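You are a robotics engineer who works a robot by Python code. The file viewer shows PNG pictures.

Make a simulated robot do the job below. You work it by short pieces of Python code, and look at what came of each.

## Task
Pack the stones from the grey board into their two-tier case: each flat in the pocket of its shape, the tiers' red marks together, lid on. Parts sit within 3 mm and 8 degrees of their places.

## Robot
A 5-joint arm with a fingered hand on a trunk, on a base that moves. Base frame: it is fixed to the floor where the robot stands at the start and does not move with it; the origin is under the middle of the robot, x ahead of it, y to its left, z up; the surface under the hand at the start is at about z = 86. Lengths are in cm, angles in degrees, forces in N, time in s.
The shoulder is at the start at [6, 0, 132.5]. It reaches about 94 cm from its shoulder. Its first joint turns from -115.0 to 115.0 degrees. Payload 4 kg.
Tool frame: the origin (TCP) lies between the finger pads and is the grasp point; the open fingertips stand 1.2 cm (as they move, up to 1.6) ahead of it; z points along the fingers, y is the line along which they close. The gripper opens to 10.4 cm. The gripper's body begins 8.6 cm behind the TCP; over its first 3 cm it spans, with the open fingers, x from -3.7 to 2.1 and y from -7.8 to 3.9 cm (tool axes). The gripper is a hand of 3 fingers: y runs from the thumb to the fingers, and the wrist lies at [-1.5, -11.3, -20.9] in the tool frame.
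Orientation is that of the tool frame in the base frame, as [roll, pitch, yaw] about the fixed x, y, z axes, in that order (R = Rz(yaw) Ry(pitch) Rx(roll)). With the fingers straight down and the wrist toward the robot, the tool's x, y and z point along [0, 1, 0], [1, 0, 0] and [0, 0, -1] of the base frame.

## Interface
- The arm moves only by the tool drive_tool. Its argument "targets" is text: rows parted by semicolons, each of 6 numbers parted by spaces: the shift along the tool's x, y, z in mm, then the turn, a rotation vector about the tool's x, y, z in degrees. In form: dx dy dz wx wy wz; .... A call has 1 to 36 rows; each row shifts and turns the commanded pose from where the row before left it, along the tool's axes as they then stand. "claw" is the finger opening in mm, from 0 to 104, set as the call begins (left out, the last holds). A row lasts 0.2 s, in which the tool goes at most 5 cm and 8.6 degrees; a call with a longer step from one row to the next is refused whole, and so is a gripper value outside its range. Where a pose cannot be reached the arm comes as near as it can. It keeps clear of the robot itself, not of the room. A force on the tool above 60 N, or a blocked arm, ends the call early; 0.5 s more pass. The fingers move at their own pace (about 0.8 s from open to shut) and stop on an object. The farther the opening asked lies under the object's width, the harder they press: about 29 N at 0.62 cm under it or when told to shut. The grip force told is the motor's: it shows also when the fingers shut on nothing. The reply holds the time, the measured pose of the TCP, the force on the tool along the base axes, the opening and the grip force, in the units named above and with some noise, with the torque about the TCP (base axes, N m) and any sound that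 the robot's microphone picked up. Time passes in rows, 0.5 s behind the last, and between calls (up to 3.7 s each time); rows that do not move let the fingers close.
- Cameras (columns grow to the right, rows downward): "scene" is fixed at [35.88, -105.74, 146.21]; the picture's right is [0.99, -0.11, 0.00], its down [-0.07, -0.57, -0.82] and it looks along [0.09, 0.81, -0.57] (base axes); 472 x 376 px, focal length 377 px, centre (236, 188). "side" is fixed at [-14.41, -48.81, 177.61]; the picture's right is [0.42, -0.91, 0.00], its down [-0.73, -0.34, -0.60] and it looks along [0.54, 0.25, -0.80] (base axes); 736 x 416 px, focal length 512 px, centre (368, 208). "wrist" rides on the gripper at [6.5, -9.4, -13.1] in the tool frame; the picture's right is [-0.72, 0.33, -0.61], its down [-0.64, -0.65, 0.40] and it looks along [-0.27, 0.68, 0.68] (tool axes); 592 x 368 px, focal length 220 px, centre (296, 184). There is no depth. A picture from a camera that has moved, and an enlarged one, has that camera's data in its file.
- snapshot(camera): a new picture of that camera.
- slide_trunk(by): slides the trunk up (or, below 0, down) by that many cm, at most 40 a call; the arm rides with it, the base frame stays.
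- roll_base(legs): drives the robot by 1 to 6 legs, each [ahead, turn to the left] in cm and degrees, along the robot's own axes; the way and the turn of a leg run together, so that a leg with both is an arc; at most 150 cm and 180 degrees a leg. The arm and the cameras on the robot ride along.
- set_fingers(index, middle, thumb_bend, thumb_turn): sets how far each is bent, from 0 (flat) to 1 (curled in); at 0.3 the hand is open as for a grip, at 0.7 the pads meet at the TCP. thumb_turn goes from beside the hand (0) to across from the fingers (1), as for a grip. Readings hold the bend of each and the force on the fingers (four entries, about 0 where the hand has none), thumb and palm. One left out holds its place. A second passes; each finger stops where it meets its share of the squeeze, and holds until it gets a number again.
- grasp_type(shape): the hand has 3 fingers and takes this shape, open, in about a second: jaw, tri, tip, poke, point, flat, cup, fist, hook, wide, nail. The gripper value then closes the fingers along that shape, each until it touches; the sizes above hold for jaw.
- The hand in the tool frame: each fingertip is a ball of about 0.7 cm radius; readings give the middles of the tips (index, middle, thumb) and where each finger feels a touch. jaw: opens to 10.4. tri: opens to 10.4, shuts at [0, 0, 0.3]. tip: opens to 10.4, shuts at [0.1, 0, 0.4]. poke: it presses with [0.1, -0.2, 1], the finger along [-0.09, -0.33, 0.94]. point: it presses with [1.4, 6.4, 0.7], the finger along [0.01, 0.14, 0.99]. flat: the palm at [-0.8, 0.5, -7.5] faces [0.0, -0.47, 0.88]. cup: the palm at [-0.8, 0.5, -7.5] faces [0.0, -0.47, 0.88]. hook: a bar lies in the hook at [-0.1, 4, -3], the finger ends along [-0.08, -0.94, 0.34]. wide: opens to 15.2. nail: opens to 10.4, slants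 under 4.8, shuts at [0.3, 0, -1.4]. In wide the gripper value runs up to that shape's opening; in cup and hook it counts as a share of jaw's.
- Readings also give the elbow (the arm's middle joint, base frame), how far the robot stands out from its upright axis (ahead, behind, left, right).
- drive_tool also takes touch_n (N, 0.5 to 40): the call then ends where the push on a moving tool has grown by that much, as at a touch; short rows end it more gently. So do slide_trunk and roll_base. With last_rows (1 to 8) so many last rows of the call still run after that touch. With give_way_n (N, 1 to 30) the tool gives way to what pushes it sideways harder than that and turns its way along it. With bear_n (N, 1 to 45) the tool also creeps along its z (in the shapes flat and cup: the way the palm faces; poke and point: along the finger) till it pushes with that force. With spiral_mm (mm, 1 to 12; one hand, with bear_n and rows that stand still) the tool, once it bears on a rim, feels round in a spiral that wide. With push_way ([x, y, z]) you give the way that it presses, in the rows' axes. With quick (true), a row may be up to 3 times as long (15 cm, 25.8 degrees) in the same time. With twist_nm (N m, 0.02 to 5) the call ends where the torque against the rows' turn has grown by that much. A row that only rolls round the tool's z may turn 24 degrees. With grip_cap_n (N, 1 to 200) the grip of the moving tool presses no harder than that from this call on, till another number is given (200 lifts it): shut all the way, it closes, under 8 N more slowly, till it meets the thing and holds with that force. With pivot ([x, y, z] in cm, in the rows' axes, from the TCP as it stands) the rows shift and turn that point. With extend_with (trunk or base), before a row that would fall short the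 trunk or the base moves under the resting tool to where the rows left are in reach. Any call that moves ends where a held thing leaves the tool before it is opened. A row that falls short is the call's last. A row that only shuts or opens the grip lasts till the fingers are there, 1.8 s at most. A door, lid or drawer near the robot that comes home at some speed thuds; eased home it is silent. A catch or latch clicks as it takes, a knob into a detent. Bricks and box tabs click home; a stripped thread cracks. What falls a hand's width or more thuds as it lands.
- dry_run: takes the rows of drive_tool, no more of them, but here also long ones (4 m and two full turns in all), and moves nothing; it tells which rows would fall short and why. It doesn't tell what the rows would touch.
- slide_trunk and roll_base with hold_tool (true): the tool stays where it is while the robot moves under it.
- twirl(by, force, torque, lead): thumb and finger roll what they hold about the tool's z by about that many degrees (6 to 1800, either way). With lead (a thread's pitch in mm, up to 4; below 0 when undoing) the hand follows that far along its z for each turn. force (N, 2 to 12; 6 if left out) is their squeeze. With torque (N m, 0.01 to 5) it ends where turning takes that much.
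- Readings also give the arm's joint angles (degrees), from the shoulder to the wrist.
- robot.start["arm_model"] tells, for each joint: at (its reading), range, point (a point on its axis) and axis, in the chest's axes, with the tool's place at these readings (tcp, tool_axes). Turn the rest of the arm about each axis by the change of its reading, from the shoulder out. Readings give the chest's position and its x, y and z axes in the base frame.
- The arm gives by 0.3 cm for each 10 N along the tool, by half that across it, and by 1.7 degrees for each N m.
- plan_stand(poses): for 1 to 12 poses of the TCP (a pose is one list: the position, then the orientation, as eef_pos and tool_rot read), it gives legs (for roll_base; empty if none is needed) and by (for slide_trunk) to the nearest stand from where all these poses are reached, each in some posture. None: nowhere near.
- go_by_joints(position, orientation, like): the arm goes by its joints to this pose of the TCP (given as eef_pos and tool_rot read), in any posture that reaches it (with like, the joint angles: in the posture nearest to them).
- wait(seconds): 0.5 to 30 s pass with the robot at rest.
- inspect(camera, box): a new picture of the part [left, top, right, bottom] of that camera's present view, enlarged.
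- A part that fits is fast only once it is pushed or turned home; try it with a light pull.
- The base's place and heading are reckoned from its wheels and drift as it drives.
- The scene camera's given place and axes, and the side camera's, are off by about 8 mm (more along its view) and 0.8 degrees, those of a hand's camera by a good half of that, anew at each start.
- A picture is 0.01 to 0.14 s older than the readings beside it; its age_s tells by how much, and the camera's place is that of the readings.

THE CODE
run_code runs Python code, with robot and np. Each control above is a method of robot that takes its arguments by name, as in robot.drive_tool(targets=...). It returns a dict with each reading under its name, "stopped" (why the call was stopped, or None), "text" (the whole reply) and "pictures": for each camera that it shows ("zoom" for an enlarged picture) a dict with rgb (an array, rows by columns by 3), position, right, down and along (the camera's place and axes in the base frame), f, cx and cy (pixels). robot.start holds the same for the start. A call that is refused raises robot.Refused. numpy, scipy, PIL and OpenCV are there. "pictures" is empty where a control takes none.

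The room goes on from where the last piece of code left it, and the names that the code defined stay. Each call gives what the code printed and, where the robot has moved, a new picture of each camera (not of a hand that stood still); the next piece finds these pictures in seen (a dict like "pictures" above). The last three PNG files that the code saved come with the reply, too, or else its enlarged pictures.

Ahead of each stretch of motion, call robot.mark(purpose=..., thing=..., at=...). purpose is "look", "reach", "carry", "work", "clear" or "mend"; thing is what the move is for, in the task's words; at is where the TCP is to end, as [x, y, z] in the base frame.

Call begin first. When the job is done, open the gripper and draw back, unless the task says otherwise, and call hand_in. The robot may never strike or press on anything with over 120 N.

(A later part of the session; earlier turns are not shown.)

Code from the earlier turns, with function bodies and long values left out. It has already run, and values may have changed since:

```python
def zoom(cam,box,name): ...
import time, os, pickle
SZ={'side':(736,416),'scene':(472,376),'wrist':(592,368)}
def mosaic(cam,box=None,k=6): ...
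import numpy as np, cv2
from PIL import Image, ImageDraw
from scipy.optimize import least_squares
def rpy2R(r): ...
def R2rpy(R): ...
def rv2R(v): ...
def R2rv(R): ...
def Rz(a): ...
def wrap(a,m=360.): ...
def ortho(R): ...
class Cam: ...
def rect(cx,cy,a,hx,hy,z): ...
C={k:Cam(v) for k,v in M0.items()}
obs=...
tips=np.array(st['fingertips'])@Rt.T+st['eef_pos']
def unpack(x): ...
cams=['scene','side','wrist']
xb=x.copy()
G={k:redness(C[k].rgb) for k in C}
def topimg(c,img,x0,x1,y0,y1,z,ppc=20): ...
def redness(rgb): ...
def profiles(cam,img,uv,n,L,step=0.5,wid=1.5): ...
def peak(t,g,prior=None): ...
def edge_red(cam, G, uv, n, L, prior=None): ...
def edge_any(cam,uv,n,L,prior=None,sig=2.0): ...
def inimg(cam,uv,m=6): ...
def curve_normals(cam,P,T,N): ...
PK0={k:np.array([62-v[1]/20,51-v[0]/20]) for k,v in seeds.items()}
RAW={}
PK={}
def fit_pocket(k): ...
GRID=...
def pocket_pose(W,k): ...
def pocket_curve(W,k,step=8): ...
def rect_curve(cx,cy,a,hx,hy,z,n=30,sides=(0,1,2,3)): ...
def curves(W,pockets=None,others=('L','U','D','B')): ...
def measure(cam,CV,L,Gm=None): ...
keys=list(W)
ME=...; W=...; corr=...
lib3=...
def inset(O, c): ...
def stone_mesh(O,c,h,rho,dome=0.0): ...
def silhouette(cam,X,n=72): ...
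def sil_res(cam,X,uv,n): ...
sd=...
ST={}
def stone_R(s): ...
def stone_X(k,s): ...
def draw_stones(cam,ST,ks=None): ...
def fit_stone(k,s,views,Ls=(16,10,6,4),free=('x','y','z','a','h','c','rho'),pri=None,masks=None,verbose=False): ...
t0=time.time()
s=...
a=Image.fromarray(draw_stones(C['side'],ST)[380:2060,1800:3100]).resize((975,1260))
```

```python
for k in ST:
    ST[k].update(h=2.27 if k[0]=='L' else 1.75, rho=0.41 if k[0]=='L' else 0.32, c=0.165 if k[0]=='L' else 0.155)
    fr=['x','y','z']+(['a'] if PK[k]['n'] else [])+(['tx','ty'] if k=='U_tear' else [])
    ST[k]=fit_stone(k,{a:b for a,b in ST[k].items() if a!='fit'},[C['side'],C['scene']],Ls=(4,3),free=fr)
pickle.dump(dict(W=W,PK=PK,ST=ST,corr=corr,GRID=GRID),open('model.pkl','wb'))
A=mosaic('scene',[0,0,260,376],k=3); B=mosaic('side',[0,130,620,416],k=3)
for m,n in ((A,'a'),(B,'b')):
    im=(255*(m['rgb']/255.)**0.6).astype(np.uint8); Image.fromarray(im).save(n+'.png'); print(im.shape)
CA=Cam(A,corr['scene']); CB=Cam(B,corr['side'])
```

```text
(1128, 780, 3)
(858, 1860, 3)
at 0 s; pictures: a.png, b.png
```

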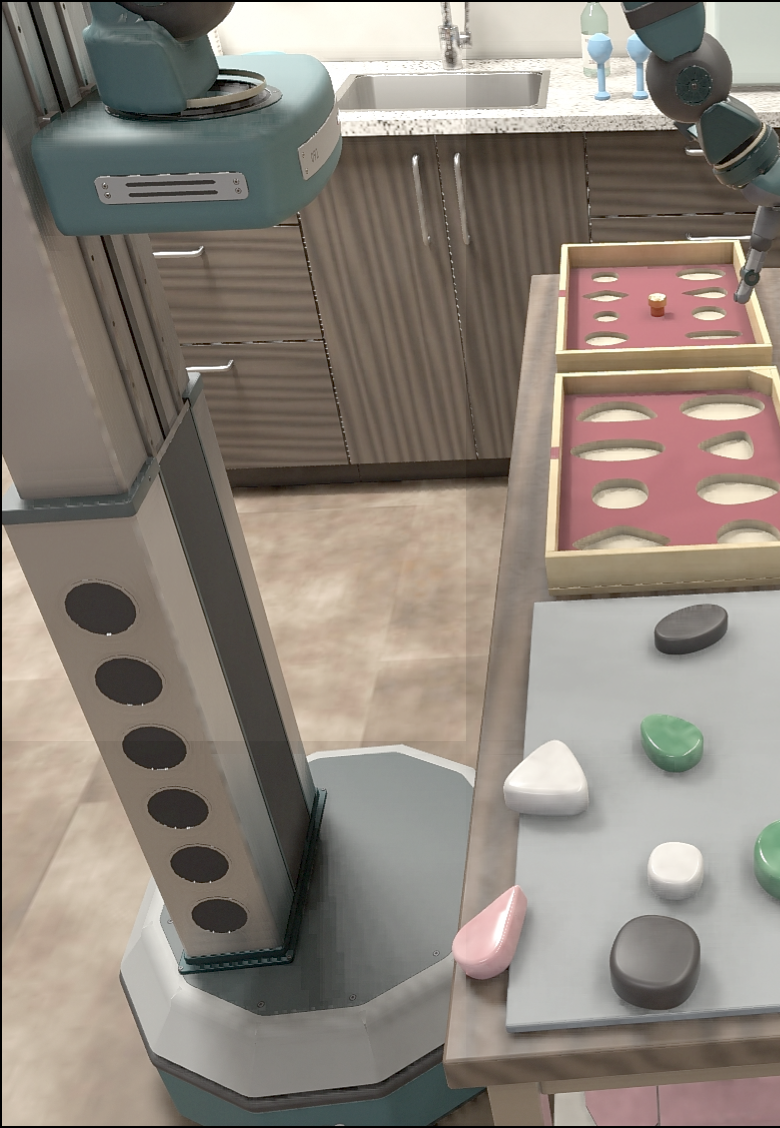

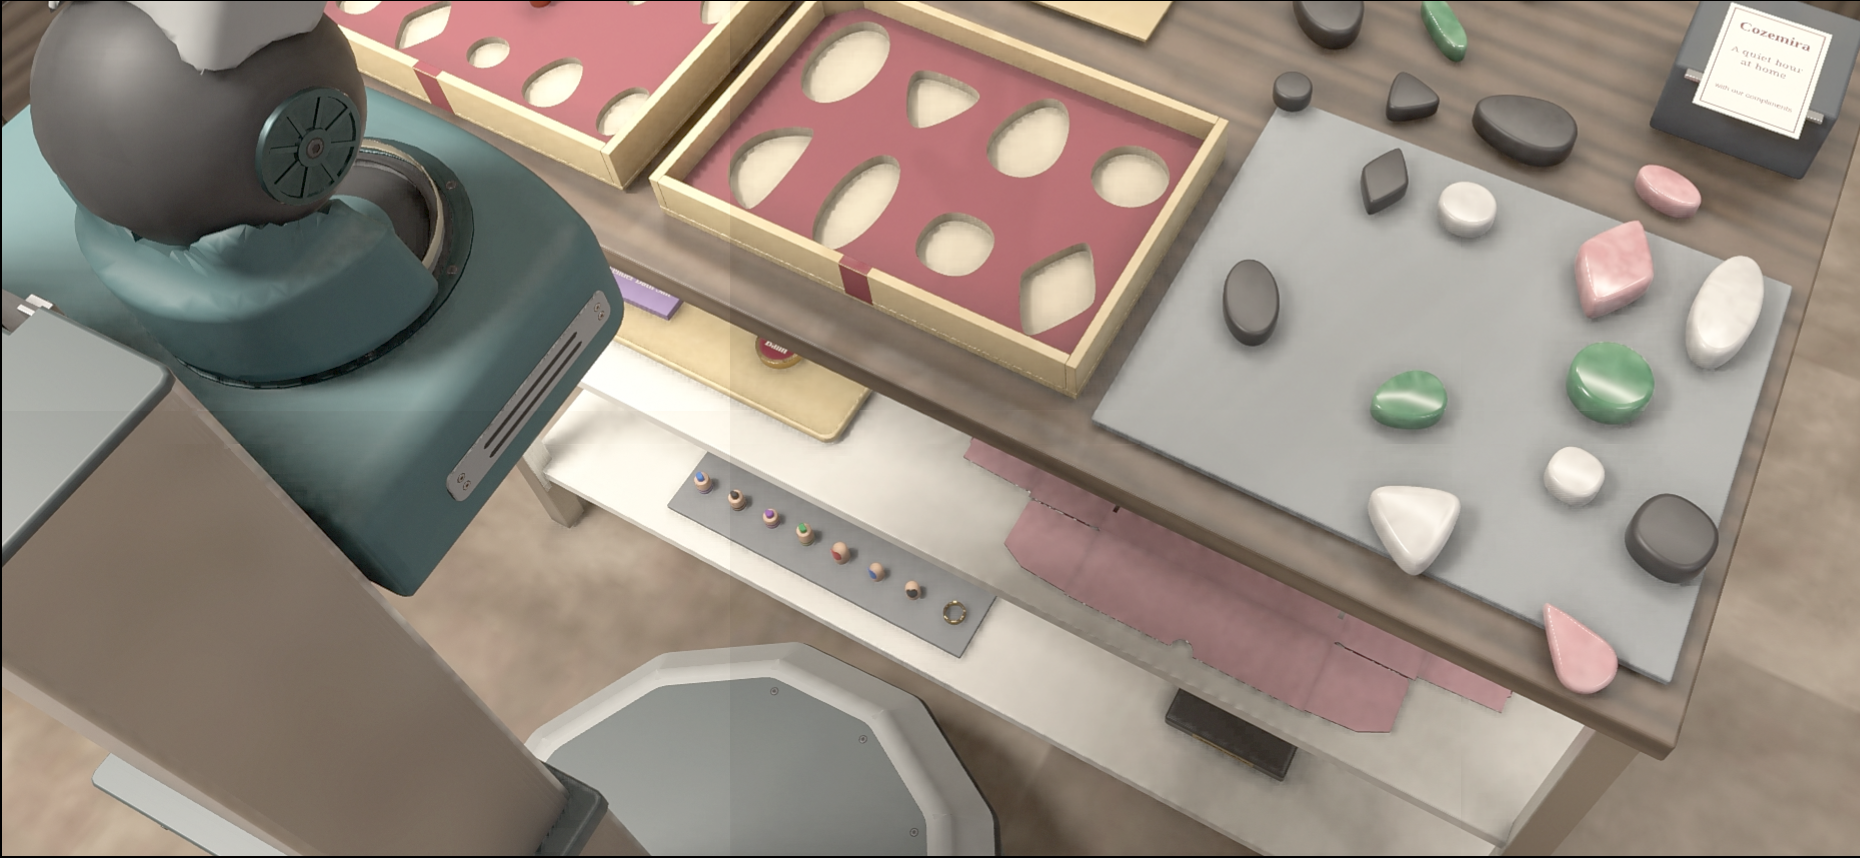

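```python
print('table corners',CB.onz([1672,750],86.1),CA.onz([446,1061],86.1),CA.onz([531,276],86.1),C['scene'].onz([1095*s if False else 1095*1992/1971,163*1992/1971],86.1),C['side'].onz([1625+1600,325+380],86.1))
print('leg foot',CB.onz([568,526],0),CB.onz([555,520],0),CB.onz([582,512],0))
for z in (10,15,20,25,30): print('shelf',z,CB.onz([548,482],z),CB.onz([1330,850],z))
for z in (20,25,30,35): print('base',z,CB.onz([797,643],z),CB.onz([922,700],z),CB.onz([998,815],z),CA.onz([120,978],z),CA.onz([403,745],z))
print('cabinet',CA.onz([235,490],0),CA.onz([505,477],0))
for z in (115,118,120): print('chest',z,CB.onz([622,300],z),CB.onz([410,594],z),CA.onz([262,228],z-6))
print(robot.dry_run(targets='0 0 0 0 0 30')['text'])
print(robot.dry_run(targets='0 300 120 0 0 0')['text'])
print(robot.plan_stand(poses=[[87,-40,88,-180,0,90]])['text'])
print(robot.plan_stand(poses=[[45,0,88,-180,0,150]])['text'])
A2=mosaic('side',[100,0,330,130],k=4)
Image.fromarray((255*(A2['rgb']/255.)**0.7).astype(np.uint8)).save('a.png'); CA2=Cam(A2,corr['side'])
```

```text
table corners [ 25.97 -67.17  86.1 ] [ 26.33 -67.27  86.1 ] [31.01 51.33 86.1 ] [94.64 48.88 86.1 ] [ 89.49 -69.86  86.1 ]
leg foot [33.32 48.98  0.  ] [33.3  50.98  0.  ] [35.66 48.55  0.  ]
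shelf 10 [34.35 49.24 10.  ] [ 34.18 -51.75  10.  ]
shelf 15 [32.88 46.3  15.  ] [ 32.72 -51.68  15.  ]
shelf 20 [31.42 43.37 20.  ] [ 31.26 -51.61  20.  ]
shelf 25 [29.95 40.43 25.  ] [ 29.8  -51.55  25.  ]
shelf 30 [28.49 37.5  30.  ] [ 28.34 -51.48  30.  ]
base 20 [27.13  7.34 20.  ] [27.37 -7.8  20.  ] [ 20.37 -20.39  20.  ] [-26.17  -9.25  20.  ] [ 5.39 28.6  20.  ]
base 25 [25.8   5.55 25.  ] [26.03 -9.12 25.  ] [ 19.25 -21.31  25.  ] [-23.68 -13.05  25.  ] [ 6.62 23.29 25.  ]
base 30 [24.47  3.75 30.  ] [ 24.7  -10.43  30.  ] [ 18.14 -22.23  30.  ] [-21.18 -16.85  30.  ] [ 7.86 17.98 30.  ]
base 35 [23.14  1.96 35.  ] [ 23.36 -11.75  35.  ] [ 17.02 -23.15  35.  ] [-18.69 -20.65  35.  ] [ 9.09 12.66 35.  ]
cabinet [-48.31 144.72   0.  ] [ 17.  142.8   0. ]
chest 115 [ 13.29  -9.51 115.  ] [ -3.38 -10.27 115.  ] [  7.67   6.47 109.  ]
chest 118 [ 11.95 -11.4  118.  ] [ -3.93 -12.13 118.  ] [ 10.04  -2.73 112.  ]
chest 120 [ 11.06 -12.67 120.  ] [ -4.29 -13.37 120.  ] [ 11.63  -8.87 114.  ]
would fall short: row 1 (row 1: the arm can't take that pose from this posture; short by 0.1 cm and 29.0 degrees; no clear posture reaches the last pose from here; with extend_with the robot looks for a place from which the rows are in reach)
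fingertips at the last pose, as now bent (base frame): [[64.5, -0.5, 101.7], [63.7, -2.0, 101.6], [54.0, 4.8, 101.8]]
would fall short: row 1 (row 1: the arm is stretched; short by 5.5 cm and 0.0 degrees; no clear posture reaches the last pose from here; it does with the base 10.0 cm ahead and 0.0 to the left and the trunk moved by -15.0; with extend_with the robot looks for a place from which the rows are in reach)
fingertips at the last pose, as now bent (base frame): [[94.9, 2.6, 89.7], [95.1, 0.9, 89.6], [83.2, 2.0, 89.8]]
legs: None
by: None
legs: None
by: None
at 0 s; pictures: scene, wrist, side, a.png
```

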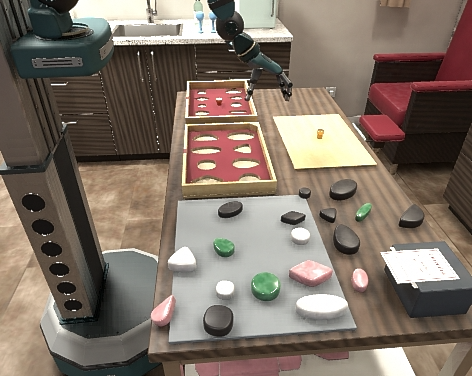

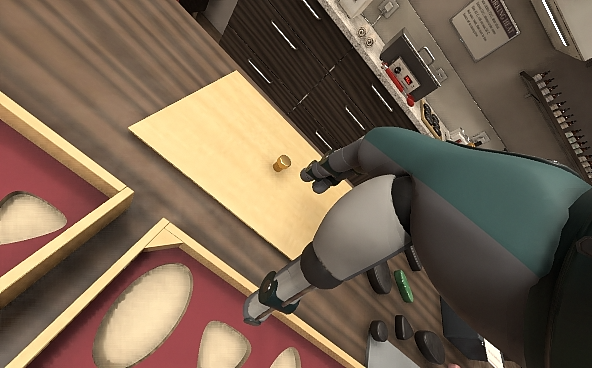

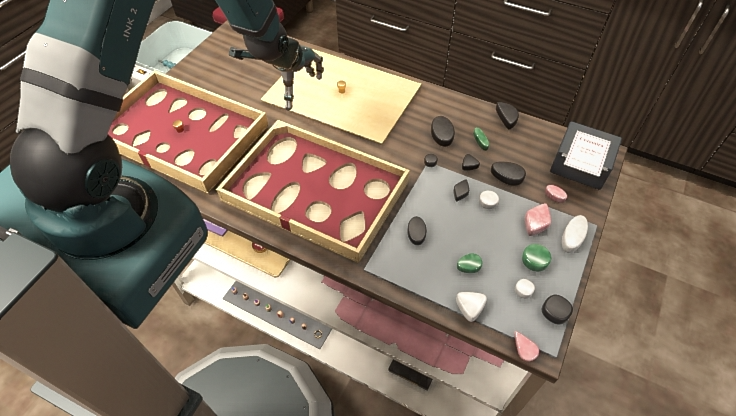

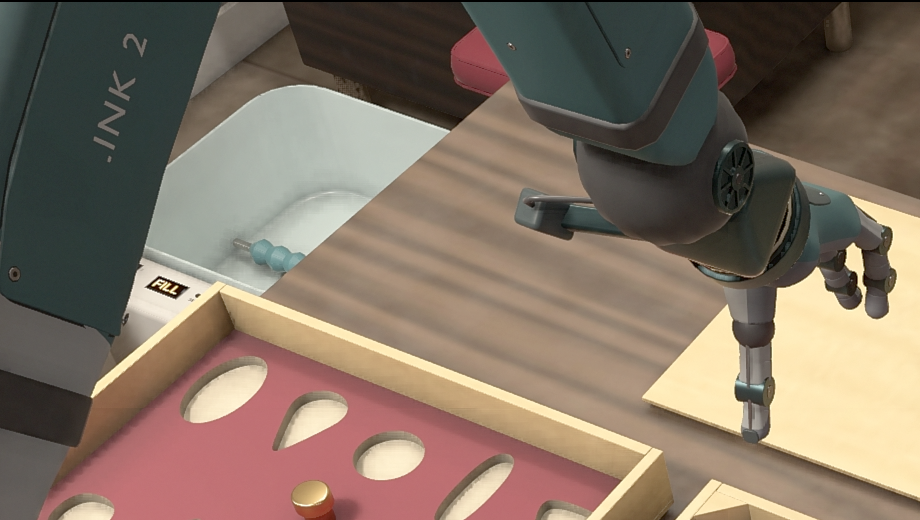

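```python
lib4=r'''
import re
AX=np.array([0,0.6018,0.7986]); AX/=np.linalg.norm(AX)
TW=np.array([1.513,11.354,20.925]); L1,L2=34.14,35.65
RD=np.array([[0,1,0],[1,0,0],[0,0,-1.]]).T   # fingers down, wrist toward the robot
TH0=np.degrees(np.arctan2(AX[1],AX[2]))
def Rloc(th,r):
    # th: tilt of the roll axis from straight down, outward; r: roll
    return rv2R([0,-(th-TH0),0])@RD@rv2R(AX*r)
def poseR(p,th,r,S):
    R0=Rloc(th,r); e=(R0@TW)[1]; v=np.asarray(p)[:2]-np.asarray(S)[:2]
    az=np.degrees(np.arctan2(v[1],v[0])-np.arcsin(e/np.linalg.norm(v)))
    return Rz(az)@R0,az
def th_r(R,p,S):
    w=np.asarray(p)-R@TW; az=np.degrees(np.arctan2(w[1]-S[1],w[0]-S[0]))
    Q=Rz(-az)@R; a=Q@AX; th=np.degrees(np.arctan2(a[0],-a[2]))
    rv=R2rv(Rloc(th,0).T@Q); return th,float(rv@AX),az
def joints(p,th,r,S,head):
    R,az=poseR(p,th,r,S); w=np.asarray(p)-R@TW-S; h=w[0]*np.cos(np.radians(az))+w[1]*np.sin(np.radians(az)); D=np.hypot(h,w[2])
    c=(D*D-L1*L1-L2*L2)/(2*L1*L2); q4=np.degrees(np.arccos(np.clip(c,-1,1)))
    q2=np.degrees(np.arctan2(h,w[2])-np.arctan2(L2*np.sin(np.radians(q4)),L1+L2*np.cos(np.radians(q4))))
    # joint readings carry offsets from the links' lines
    return dict(q1=wrap(head-az),q2=q2-6.29,q4=q4+12.32,q6=180-th-q2-q4-6.03,q7=r,D=D)
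def d2thr(d,flip):
    # d: the down direction in the tool frame
    d=np.asarray(d,float)/np.linalg.norm(d); th=np.degrees(np.arccos(d@AX))*(-1 if flip else 1)
    d0=Rloc(th,0).T@[0,0,-1.]; u=d0-AX*(d0@AX); v=d-AX*(d@AX)
    return th,np.degrees(np.arctan2(np.cross(v,u)@AX,u@v))
def rows_text(poses,p0,R0):
    out=[]
    for p,R in poses:
        d=R0.T@(p-p0)*10; w=R2rv(R0.T@R); out.append(' '.join('%.3f'%v for v in np.r_[d,w])); p0,R0=p,R
    return '; '.join(out)
def tips_of(txt):
    return np.array(eval(re.search(r'base frame\): (\[\[.*?\]\])',txt).group(1)))
'''
open('lib4.py','w').write(lib4); exec(lib4)
st=robot.start; S=np.array(st['chest position'])+np.array(st['chest axes']).T@[5.99,-0.01,0.01]
p0=np.array(st['eef_pos']); R0=rpy2R(st['tool_rot']); print(S,th_r(R0,p0,S),joints(p0,*th_r(R0,p0,S)[:2],S,0))
for p,th,r in [((48,-57,95),37,0),((48,-57,95),46,40),((40,-20,95),-37,165),((76,0,95),37,0),((79,0,95),37,0),((81,0,95),37,0),((48,-20,95),10,90)]:
    p=np.array(p,float); R,az=poseR(p,th,r,S)
    n=12; t0_,r0_,_=th_r(R0,p0,S)
    ps=[]
    for i in range(1,n+1):
        q=p0+(p-p0)*i/n; ps.append((q,poseR(q,t0_+(th-t0_)*i/n,r0_+(r-r0_)*i/n,S)[0]))
    o=robot.dry_run(targets=rows_text(ps,p0,R0)); print(p,th,r,{k:round(float(v),1) for k,v in joints(p,th,r,S,0).items()},o['text'][:330].replace('\n',' | '))
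for a in (1,2,3,4,6): print(a,robot.dry_run(targets=f'0 0 0 0 0 {a}')['text'][:150].replace('\n',' | '))
print(o.keys())
```

```text
[  5.97  -0.08 132.55] (np.float64(37.00092573957475), 0.43875539717029677, np.float64(0.49867276279623823)) {'q1': np.float64(-0.4631777053570829), 'q2': np.float64(43.04999956821365), 'q4': np.float64(116.41620140310869), 'q6': np.float64(-16.467126710897077), 'q7': 0.43875539717029677, 'D': np.float64(42.93734207003693)}
[ 48. -57.  95.] 37 0 {'q1': 54.8, 'q2': 70.8, 'q4': 68.2, 'q6': 4.1, 'q7': 0.0, 'D': 61.7} every row is in reach | fingertips at the last pose, as now bent (base frame): [[51.9, -61.4, 94.7], [50.5, -62.5, 94.6], [44.6, -52.2, 94.8]]
[ 48. -57.  95.] 46 40 {'q1': 56.3, 'q2': 69.7, 'q4': 78.6, 'q6': -14.3, 'q7': 40.0, 'D': 58.4} every row is in reach | fingertips at the last pose, as now bent (base frame): [[49.0, -62.8, 95.1], [47.5, -62.9, 94.2], [47.8, -51.1, 94.7]]
[ 40. -20.  95.] -37 165 {'q1': 29.5, 'q2': 60.3, 'q4': 93.1, 'q6': 63.6, 'q7': 165.0, 'D': 53.2} every row is in reach | fingertips at the last pose, as now bent (base frame): [[34.3, -18.8, 94.5], [34.7, -17.1, 94.7], [45.6, -21.8, 94.9]]
[76.  0. 95.] 37 0 {'q1': 1.2, 'q2': 69.7, 'q4': 70.6, 'q6': 2.7, 'q7': 0.0, 'D': 61.0} every row is in reach | fingertips at the last pose, as now bent (base frame): [[81.8, 0.5, 94.7], [81.9, -1.2, 94.6], [70.1, 0.1, 94.8]]
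[79.  0. 95.] 37 0 {'q1': 1.1, 'q2': 74.5, 'q4': 59.9, 'q6': 8.6, 'q7': 0.0, 'D': 63.9} every row is in reach | fingertips at the last pose, as now bent (base frame): [[84.8, 0.5, 94.7], [84.9, -1.2, 94.6], [73.1, 0.1, 94.8]]
[81.  0. 95.] 37 0 {'q1': 1.1, 'q2': 78.4, 'q4': 51.3, 'q6': 13.3, 'q7': 0.0, 'D': 65.8} every row is in reach | fingertips at the last pose, as now bent (base frame): [[86.8, 0.5, 94.7], [86.9, -1.2, 94.6], [75.1, 0.1, 94.8]]
[ 48. -20.  95.] 10 90 {'q1': 29.7, 'q2': 50.2, 'q4': 115.6, 'q6': 4.2, 'q7': 90.0, 'D': 43.3} every row is in reach | fingertips at the last pose, as now bent (base frame): [[46.9, -24.5, 91.4], [45.4, -23.7, 91.0], [49.9, -15.5, 98.3]]
1 every row is in reach | fingertips at the last pose, as now bent (base frame): [[65.0, 2.4, 101.7], [65.0, 0.7, 101.6], [53.3, 2.0, 101.8]]
2 every row is in reach | fingertips at the last pose, as now bent (base frame): [[65.0, 2.3, 101.7], [65.0, 0.6, 101.6], [53.3, 2.1, 101.8]]
3 every row is in reach | fingertips at the last pose, as now bent (base frame): [[65.0, 2.2, 101.7], [65.0, 0.5, 101.6], [53.3, 2.2, 101.8]]
4 would fall short: row 1 (row 1: the arm can't take that pose from this posture; short by 0.1 cm and 3.0 degrees; no clear posture reaches the last pos
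6 would fall short: row 1 (row 1: the arm can't take that pose from this posture; short by 0.2 cm and 4.0 degrees; no clear posture reaches the last pos
dict_keys(['stopped', 'text', 'every row is in reach', 'fingertips at the last pose, as now bent (base frame)', 'pictures'])
at 0 s; pictures: scene, wrist, side
```

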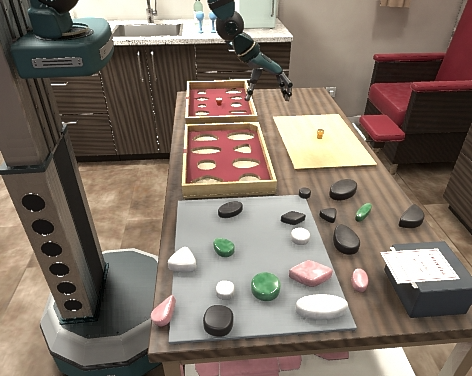

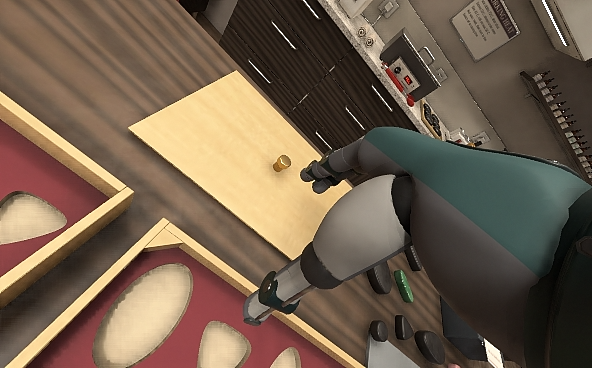

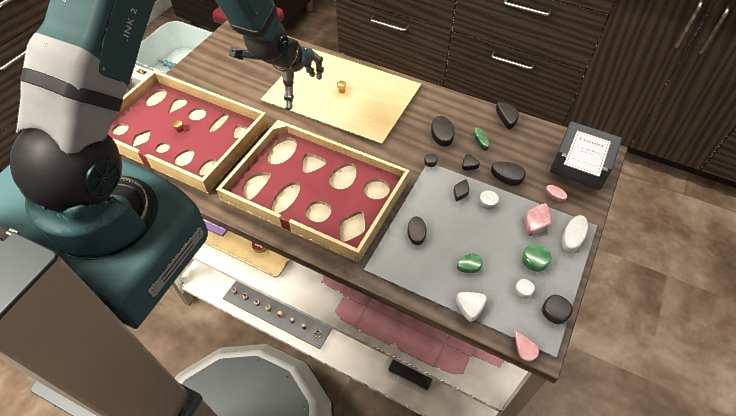

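```python
lib5=r'''
class St: pass
def upd(o):
    RS.o=o; RS.pr=np.array(o['eef_pos'],float); RS.Rr=rpy2R(o['tool_rot'])
    A=np.array(o['chest axes'],float).T; RS.Sr=np.array(o['chest position'])+A@[5.99,-0.01,0.01]
    RS.br=np.array(o['chest position'][:2],float); RS.hr=np.degrees(np.arctan2(A[1,0],A[0,0]))
    RS.tips=np.array(o['fingertips'],float); RS.log.append({k:v for k,v in o.items() if k not in('pictures',)})
    return o
def toW(p): return Rz(RS.ea)@np.asarray(p,float)+RS.et
def toR(p): return Rz(-RS.ea)@(np.asarray(p,float)-RS.et)
def tcp(): return toW(RS.pr),Rz(RS.ea)@RS.Rr
def shoulder(): return toW(RS.Sr)
def base(): return np.r_[toW(np.r_[RS.br,0])[:2],RS.hr+RS.ea]
def cur5():
    p,R=tcp(); th,r,az=th_r(R,p,shoulder())
    q7=RS.o['joint angles'][6]; r=q7+wrap(r-q7)
    return np.r_[p,th,r]
def brief(o=None):
    o=o or RS.o; p,R=tcp()
    print('t %.1f'%o['time_s'],'stop:',o['stopped'],'| tcp',p.round(2),'th,r',cur5()[3:].round(1),'yaw_y %.1f'%np.degrees(np.arctan2(R[1,1],R[0,1])),'F',o['contact_force'],'w',o['gripper_width'],'grip',o['grip_force'],'ff',o['finger forces'],'base',base().round(1),'Sz %.1f'%RS.Sr[2],
      *[f'{k}: {v}' for k,v in o.items() if 'sound' in k or 'heard' in k])
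def make_path(wps,vmax=4.6,wmax=7.8,blend=3.0,acc=1.6,cyl=False):
    S=shoulder(); Q=[cur5()]+[np.asarray(w,float) for w in wps]
    pts=[]
    for A,B in zip(Q[:-1],Q[1:]):
        l=max(np.linalg.norm(B[:3]-A[:3]),np.linalg.norm(B[3:]-A[3:])*0.5,1e-3); n=max(2,int(l/0.05))
        s=np.arange(n)[:,None]/n; seg=A+s*(B-A)
        if cyl:
            ra,rb=np.linalg.norm(A[:2]-S[:2]),np.linalg.norm(B[:2]-S[:2]); v=seg[:,:2]-S[:2]; rr=np.linalg.norm(v,axis=1)
            seg[:,:2]=S[:2]+v/rr[:,None]*np.maximum(rr,min(ra,rb,cyl))[:,None]
        pts.append(seg)
    pts=np.vstack(pts+[Q[-1][None]]); m=min(int(blend/0.05),len(pts)-1)
    if len(Q)>2 and m>1:
        ext=np.vstack([2*pts[0]-pts[m:0:-1],pts,2*pts[-1]-pts[-2:-m-2:-1]])
        k=np.hanning(2*m+1); k/=k.sum(); pts=np.stack([np.convolve(ext[:,j],k,'valid') for j in range(5)],1)
    pts=np.vstack([pts[:-1][::max(1,len(pts)//300)],pts[-1]])
    Rs=[poseR(q[:3],q[3],q[4],S)[0] for q in pts]
    ds=np.array([max(np.linalg.norm(pts[i+1,:3]-pts[i,:3])/vmax,np.linalg.norm(R2rv(Rs[i].T@Rs[i+1]))/wmax,1e-9) for i in range(len(pts)-1)])
    cs=np.r_[0,np.cumsum(ds)]; T=cs[-1]; a=acc/vmax
    n=1
    while True:
        v=np.minimum(1,np.minimum(np.arange(n)+.7,np.arange(n)[::-1]+.5)*a)
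        if v.sum()>=T: break
        n+=1
    s=np.cumsum(v)/v.sum()*T
    out=np.stack([np.interp(s,cs,pts[:,j]) for j in range(5)],1)
    return out
def run_path(P5,dry=True,hold=0,**kw):
    S=shoulder(); poses=[(q[:3],poseR(q[:3],q[3],q[4],S)[0]) for q in P5]; poses+=[poses[-1]]*hold
    p0,R0=tcp(); th,r=cur5()[3:]; R0=poseR(p0,th,r,S)[0]
    first=True
    while poses:
        n=len(poses) if len(poses)<=36 else min(36,(len(poses)+1)//2)
        txt=rows_text(poses[:n],p0,R0)
        if dry:
            d=robot.dry_run(targets=txt)['text']
            if not d.startswith('every'): raise RuntimeError(d)
        o=upd(robot.drive_tool(targets=txt,**kw))
        if o['stopped']: break
        p0,R0=poses[n-1]; poses=poses[n:]
    return o
def go(wps,vmax=4.6,wmax=7.8,blend=3.0,acc=1.6,cyl=False,**kw):
    return run_path(make_path(wps,vmax,wmax,blend,acc,cyl),**kw)
def mark(purpose,thing,at): robot.mark(purpose=purpose,thing=thing,at=[round(float(v),1) for v in toR(np.asarray(at)[:3])])
def wcam(pic):
    p=dict(pic); Rr=Rz(RS.ea)
    p['position']=toW(pic['position'])
    for k in('right','down','along'): p[k]=Rr@np.asarray(pic[k])
    return Cam(p,corr['wrist'])
def around(cam,X,rad,k=6):
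    # mosaic of a fixed camera round a point
    W_,H_=SZ[cam]; c=Cam(dict(robot.start['pictures'][cam]),corr[cam]); uv=c.proj(X); r=rad*c.f/np.linalg.norm(np.asarray(X)-c.p)
    rx=max(r,(W_/k-3)/2); ry=max(r,(H_/k-3)/2)
    return Cam(mosaic(cam,[uv[0]-rx,uv[1]-ry,uv[0]+rx,uv[1]+ry],k),corr[cam])
'''
open('lib5.py','w').write(lib5); exec(lib5)
RS=St(); RS.log=[]; RS.ea=0.; RS.et=np.zeros(3); upd(robot.start)
NAME={'L_round':'big green round stone','L_oval':'big black oval stone','L_half':'black half-moon stone','L_egg':'big black egg stone','L_long':'long white stone','L_dia':'pink diamond stone','L_tri':'white triangle stone','L_sq':'black rounded square stone',
'U_oval':'small black oval stone','U_tear':'pink teardrop stone','U_round':'white round stone','U_long':'slim green stone','U_tri':'small black triangle stone','U_sq':'white rounded square stone','U_dia':'black diamond stone','U_small':'small black round stone','U_egg':'green egg stone','U_ell':'pink oval stone'}
k='L_round'; s=ST[k]; print(s['p'])
R,az=poseR(s['p'],TH0,0,shoulder()); g=s['p'].copy(); g[2]=s['p'][2]-s['h']/2+1.55; g=g-R@[-0.12,0,0.88]
pre=np.r_[g+[0,0,3.8],TH0,0]
mark('reach',NAME[k],g)
o=go([pre+[0.5,3,3,0,0],pre],claw=72); brief(); print(pre,RS.tips,o['bend'])
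Wm=mosaic('wrist',None,k=2); cw=wcam(Wm); Image.fromarray(Wm['rgb']).save('a.png')
c1=around('scene',tcp()[0]+[0,0,1],7); c2=around('side',tcp()[0]+[0,0,1],7)
Image.fromarray(c1.rgb).save('b.png'); Image.fromarray(c2.rgb).save('c.png')
```

```text
[ 48.04 -57.34  88.04]
t 3.9 stop: None | tcp [ 48.22 -57.38  93.06] th,r [37.1 -0.1] yaw_y -54.7 F [0.0, 0.3, 0.2] w 6.94 grip 0.0 ff [0.0, 0.0, 0.1, 0.0, 0.0, 0.0] base [-0.  -0.1  0. ] Sz 132.5
[ 48.14 -57.27  93.13  37.     0.  ] [[ 0.62  4.28  0.41]
 [-1.08  4.3   0.41]
 [-0.02 -4.23  0.34]] [0.43, 0.43, 0.44, 0.99]
at 4 s; pictures: scene, wrist, side, a.png, b.png, c.png
```

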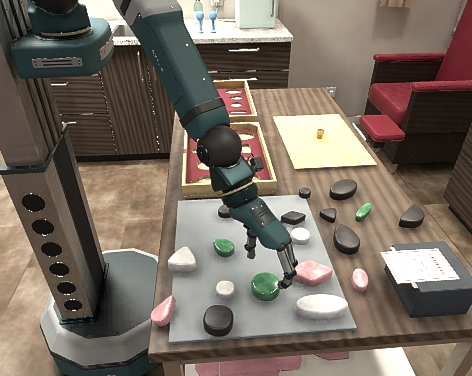

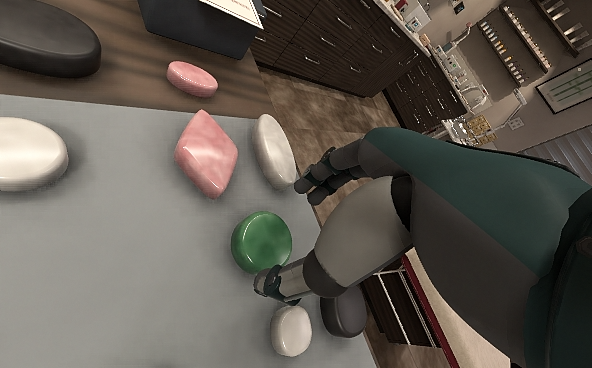

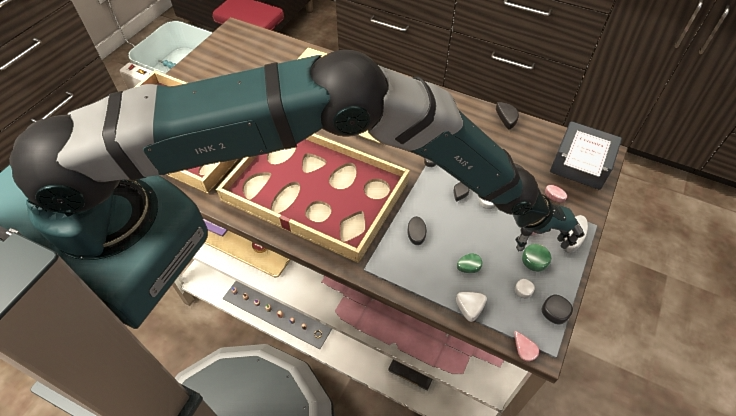

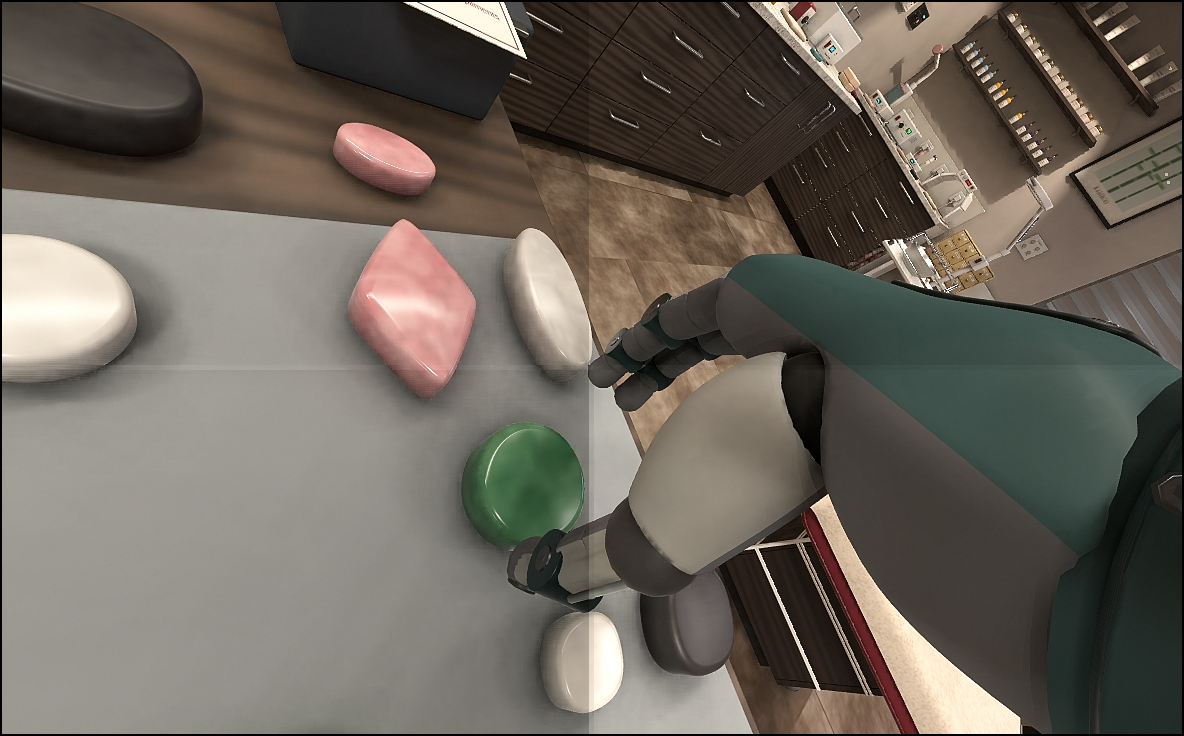

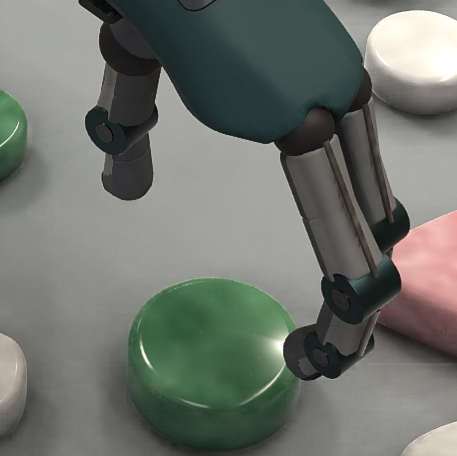

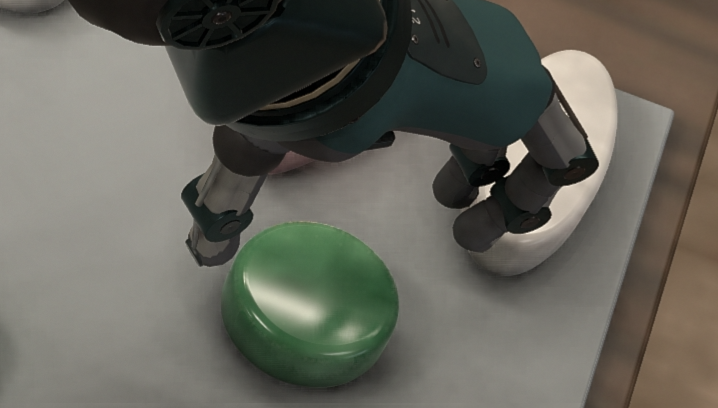

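```python
def tri(obsl):
    A=np.zeros((3,3)); b=np.zeros(3)
    for c,uv in obsl:
        d=c.ray(np.array(uv,float)); M=np.eye(3)-np.outer(d,d); A+=M; b+=M@c.p
    X=np.linalg.solve(A,b); return X
p,R=tcp()
for n,a,b in [('thIP',(105,131),(227,225)),('thtip',(127,175),(215,243)),('thMCP',(130,40),(246,145)),('mPIP',(342,299),(574,173)),('mDIP',(323,358),(530,220)),('mtip',(305,351),(476,229))]:
    X=tri([(c1,a),(c2,b)]); print(n,(R.T@(X-p)).round(2),(c1.proj(X)-a).round(1))
def onplane(c,uv,p,R,x):
    d=R.T@c.ray(np.array(uv,float)); o=R.T@(c.p-p); return o+d*(x-o[0])/d[0]
print('mMCP',onplane(c1,(304,130),p,R,-1.5))
p0=np.array(robot.start['eef_pos']);R0=rpy2R(robot.start['tool_rot']); sc=1992/1971
for n,uv,x in [('thIP',(654,190),-.85),('thMCP',(677,123),0),('mPIP',(888,148),-2.2),('mDIP',(886,204),-2.0),('iPIP',(843,148),0),('iDIP',(856,190),-.2)]:
    print('open',n,onplane(C['scene'],np.array(uv)*sc,p0,R0,x).round(2))
lib6=r'''
def capsules(tips):
    ix,mi,th=[np.asarray(t,float) for t in tips]; out=[]
    for t,x0 in((ix,0.7),(mi,-1.6)):
        dip,pip,mcp=finger_joints(t,x0)
        out+=[(t,dip,.72),(dip,pip,.85),(pip,mcp,.95)]
    ip,mc=thumb_joints(th)
    out+=[(th,ip,.75),(ip,mc,.9),(mc,np.array([-.3,-4.5,-11]),2.0),(np.array([-.5,1.5,-8.3]),np.array([-1,-6,-14]),2.6)]
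    return out
def finger_joints(t,x0):
    y=t[1]; return np.array([t[0]-.1,y+0.9,t[2]-1.1]),np.array([t[0]-.2,y+1.4,-3.2]),np.array([x0,2.8,-7.3])
def thumb_joints(t):
    return np.array([t[0],t[1]+0.1,t[2]-2.0]),np.array([0,-2.2+0.3*t[1],-5.6])
def hand_free(cam,p,R,tips,grow=0.25,extra=None):
    H,W_=cam.rgb.shape[:2]; m=np.zeros((H,W_),np.uint8)
    caps=capsules(tips)+[(np.array([-1,-6,-14.]),np.array([-1.5,-11.3,-20.9]),4.2)]
    for a,b,r in caps:
        for s in np.linspace(0,1,10):
            X=p+R@(a+s*(b-a)); Y=(X-cam.p)@cam.R
            if Y[2]<3: continue
            D=np.random.RandomState(0).randn(60,3); D*=((r+grow)/np.linalg.norm(D,axis=1))[:,None]
            XX=X+D; XX=XX[((XX-cam.p)@cam.R[:,2])>1]
            if len(XX)>2: cv2.fillConvexPoly(m,cv2.convexHull(np.clip(cam.proj(XX),-5000,9000).astype(np.int32)),1)
    for X in (extra or []): cv2.fillConvexPoly(m,cv2.convexHull(cam.proj(X).astype(np.int32)),1)
    def f(P):
        i=np.clip(P[:,1].astype(int),0,H-1); j=np.clip(P[:,0].astype(int),0,W_-1); return m[i,j]==0
    f.m=m; return f
'''
open('lib6.py','w').write(lib6); exec(lib6)
def localize(cam,free_fn,stones,Ls=(14,8,4,3),sig=(.5,.5,.15,.15,.15,.6),piv=None,pockets=None,others=('L','U','D','B'),verbose=True):
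    # moves the camera (about piv) so that the model's edges fit; returns shift and turn in the world
    p0,R0=cam.p.copy(),cam.R.copy(); piv=p0 if piv is None else piv; x=np.zeros(6); sig=np.array(sig)
    CV=curves(W,pockets,others); Gm=redness(cam.rgb); XS={k:stone_X(k,ST[k]) for k in stones}
    def setx(x): Q=rv2R(x[3:]); cam.R=Q@R0; cam.p=piv+Q@(p0-piv)+x[:3]
    for L in Ls:
        setx(x); ME=measure(cam,CV,L,Gm)
        ME={k:tuple(a[free_fn(v[1])] for a in v) for k,v in ME.items()}; ME={k:v for k,v in ME.items() if len(v[0])>2}
        MS={}
        for k,X in XS.items():
            if ((X-cam.p)@cam.R[:,2]).min()<3: continue
            P,n=silhouette(cam,X,60); ok=inimg(cam,P,L+3)&free_fn(P)
            if ok.sum()<5: continue
            d,s_=edge_any(cam,P[ok],n[ok],L,prior=L*.8,sig=1.5); g=(s_>0.025)&(np.abs(d)<L-1)
            if g.sum()>3: MS[k]=((P[ok]+d[:,None]*n[ok])[g],n[ok][g])
        sc=max(.6,L/5)
        def r(x,raw=False):
            setx(x); rr={k:((cam.proj(CV[k][0][i])-uv)*n).sum(1) for k,(i,uv,n) in ME.items()}
            rr.update({'s'+k:sil_res(cam,XS[k],uv,n) for k,(uv,n) in MS.items()})
            if raw: return rr
            e=np.concatenate(list(rr.values()))/sc
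            return np.r_[np.sign(e)*np.sqrt(np.log1p(e**2))*.5,x/sig]
        so=least_squares(r,x,max_nfev=15,x_scale=sig); x=so.x
    rr=r(x,True); e=np.concatenate(list(rr.values()))
    sd=np.sqrt(np.diag(np.linalg.inv(so.jac.T@so.jac)))
    if verbose: print('loc',x.round(2),'sd',sd[:3].round(2),'n',len(e),'inl %.2f'%np.mean(np.abs(e)<1),{k:round(float(np.mean(np.abs(v)<1)),1) for k,v in rr.items() if np.mean(np.abs(v)<1)<.5 and len(v)>10})
    return x,float(np.mean(np.abs(e)<1))
cw=wcam(Wm); ff=hand_free(cw,p,R,RS.tips)
x,_=localize(cw,ff,list(ST),sig=(.5,.5,.5,.6,.6,.6),piv=p)
for t in RS.tips: print(wcam(Wm).proj(p+R@t))
```

```text
thIP [-0.52 -4.94 -1.99] [ 0.1 -0.1]
thtip [ 0.13 -4.59  0.15] [-0.7  0.7]
thMCP [ 0.33 -4.84 -5.32] [-0.3  0.4]
mPIP [-1.67  5.62 -3.86] [-0.6  0.6]
mDIP [-1.57  5.16 -0.99] [ 0.7 -0.7]
mtip [-0.91  3.99  0.24] [ 0.6 -0.6]
mMCP [-1.5   3.62 -8.79]
open thIP [-0.85 -5.26 -2.18]
open thMCP [ 0.   -4.05 -5.21]
open mPIP [-2.2   6.07 -4.3 ]
open mDIP [-2.    6.27 -1.35]
open iPIP [-0.    4.38 -3.57]
open iDIP [-0.2   5.16 -1.44]
loc [0.3  0.2  0.08 0.07 0.16 0.05] sd [0.01 0.01 0.01] n 394 inl 0.95 {}
[602.7  366.81]
[628.9  390.14]
[536.   551.37]
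at 4 s; pictures: none, as the robot has not moved
```

```python
print(R0.T@(robot.start['pictures']['wrist']['position']-p0), R.T@(Wm['position']-p))
o=RS.o; print(o['joint angles'],joints(p,*cur5()[3:],shoulder(),0))
for i in range(4):
    q=robot.snapshot(camera='wrist'); print(q['pictures']['wrist']['position'],q.get('eef_pos'),q.get('tool_rot'),q.get('fingertips'),q.get('time_s'))
def crop_tips(cam,p,R,tips,rad=7,size=600):
    im=cam.rgb.copy()
    for t in tips:
        X=p+R@t; uv=cam.proj(X); r=0.7*cam.f/((X-cam.p)@cam.R[:,2])
        cv2.circle(im,(int(uv[0]*16-8),int(uv[1]*16-8)),int(r*16),(255,255,0),1,cv2.LINE_AA,4)
    uv=cam.proj(p); r=rad*cam.f/((p-cam.p)@cam.R[:,2])
    return Image.fromarray((255*(im/255.)**.7).astype(np.uint8)).crop((uv[0]-r,uv[1]-r,uv[0]+r,uv[1]+r)).resize((size,size),Image.BICUBIC)
Wz=mosaic('wrist',[230,130,380,320],k=5); cz=wcam(Wz)
ims=[crop_tips(c,p,R,RS.tips) for c in (cz,c1,c2)]
Image.fromarray(np.hstack([np.array(i) for i in ims])).save('a.png')
ims=[crop_tips(C[c].set(corr[c]),p0,R0,np.array(robot.start['fingertips']),8) for c in ('wrist','scene','side')]
Image.fromarray(np.hstack([np.array(i) for i in ims])).save('b.png')
```

```text
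[  6.71  -9.34 -13.09] [  6.6   -9.61 -13.15]
[54.8, 74.1, 0.0, 64.7, 0.0, 4.3, -0.2] {'q1': np.float64(54.79253518926353), 'q2': np.float64(74.12452588380413), 'q4': np.float64(64.8057249502538), 'q6': np.float64(3.969107079886279), 'q7': np.float64(-0.1262337918046626), 'D': np.float64(62.6001542360311)}
[ 48.06 -45.69 106.18] None None None None
[ 48.06 -45.69 106.18] None None None None
[ 48.06 -45.69 106.18] None None None None
[ 48.06 -45.69 106.18] None None None None
at 4 s; pictures: a.png, b.png
```

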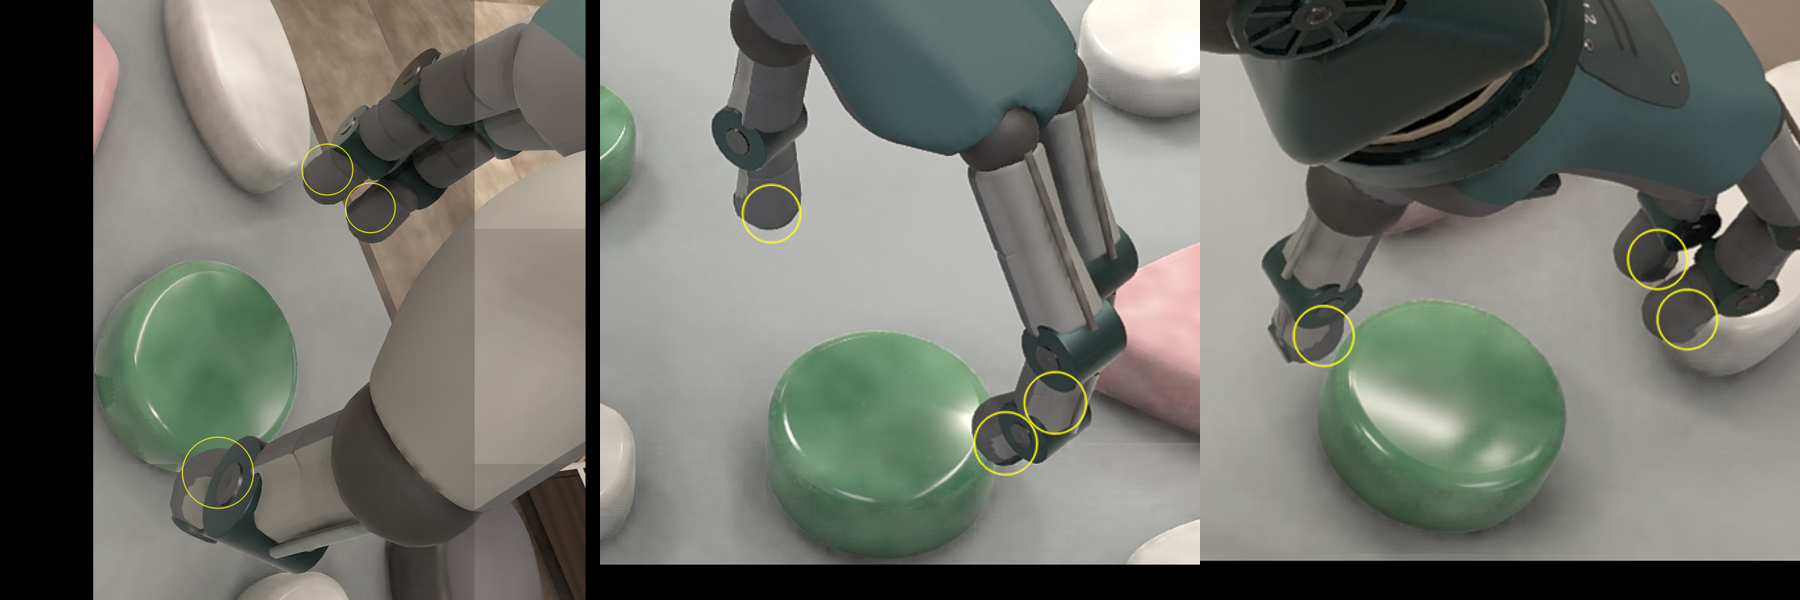

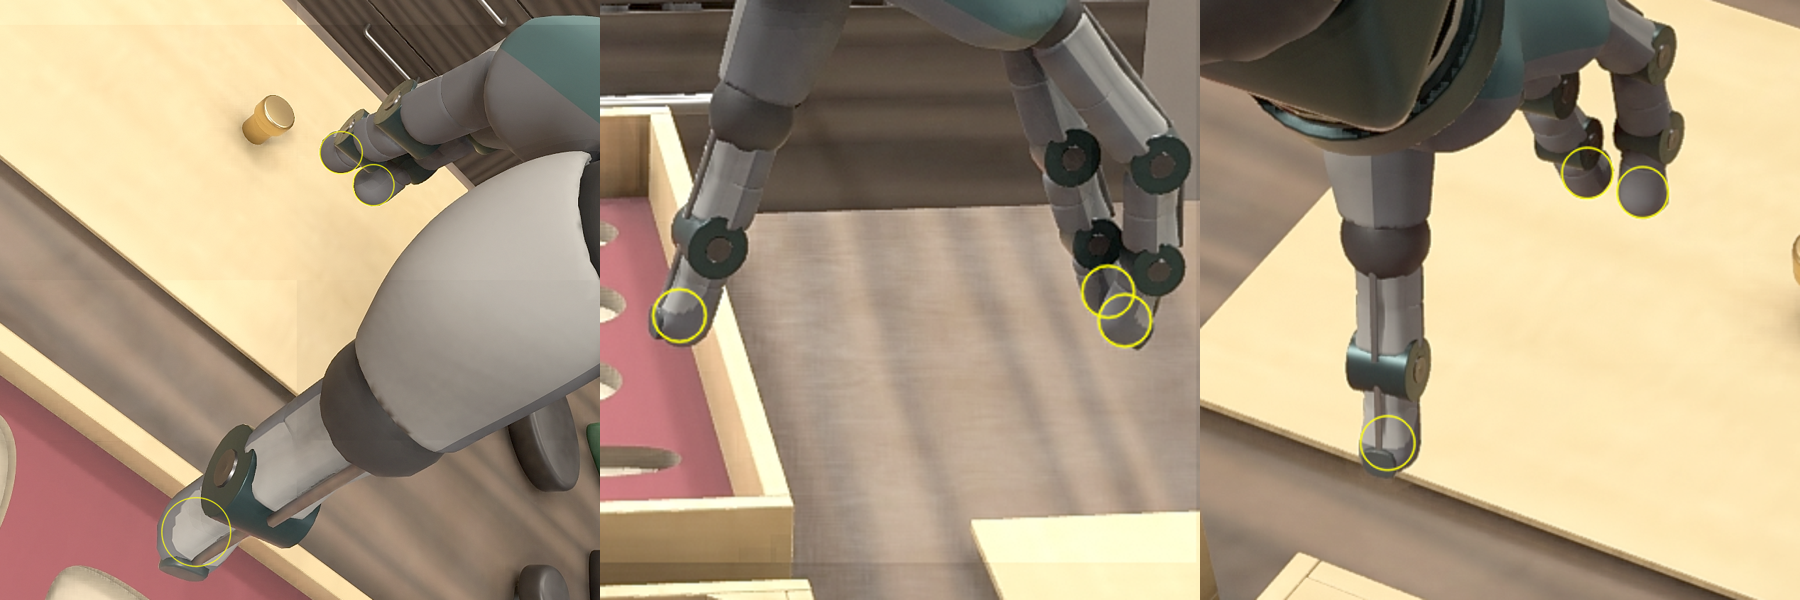

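```python
o=upd(robot.wait(seconds=0.5)); print(o['text']); p,R=tcp()
q=robot.snapshot(camera='wrist')['pictures']['wrist']; print(q['position'],R.T@(q['position']-p)); print(R2rv(Cam(q).R0.T@Cam(Wm).R0), (R.T@Cam(q).R0).round(4), (R0.T@Cam(robot.start['pictures']['wrist']).R0).round(4))
```

```text
time_s: 4.4
eef_pos: [48.21, -57.39, 93.08]
tool_rot: [179.8, 0.1, 35.3]
contact_force: [-0.9, 0.2, -0.2]
mean force: [-0.24, -0.1, -0.29]
moment: [0.0, 0.01, 0.05]
gripper_width: 6.94
grip_force: 0.0
shape: jaw
bend: [0.43, 0.43, 0.44, 0.99]
finger forces: [0.0, 0.1, 0.0, 0.0, 0.1, 0.1]
fingertips: [[0.62, 4.28, 0.41], [-1.08, 4.3, 0.41], [-0.02, -4.23, 0.34]]
joint angles: [54.8, 74.0, 0.0, 64.8, 0.0, 4.1, -0.2]
elbow: [25.48, -27.54, 138.26]
trunk travel left (down, up): [-83.8, 15.2]
robot x, y, heading: [-0.5, 0.46, -0.0]
stands out: [53.0, 28.6, 32.6, 64.3]
chest position: [-0.03, -0.09, 132.54]
chest axes: [[1.0, 0.0, 0.0], [0.0, 1.0, 0.0001], [0.0, -0.0001, 1.0]]
[ 48.04 -45.68 106.18] [  6.61  -9.61 -13.15]
[-0.05 -0.05 -0.01] [[-0.72 -0.64 -0.27]
 [ 0.33 -0.65  0.68]
 [-0.61  0.4   0.68]] [[-0.72 -0.64 -0.27]
 [ 0.33 -0.65  0.69]
 [-0.61  0.41  0.68]]
at 4 s; pictures: scene, wrist, side
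```

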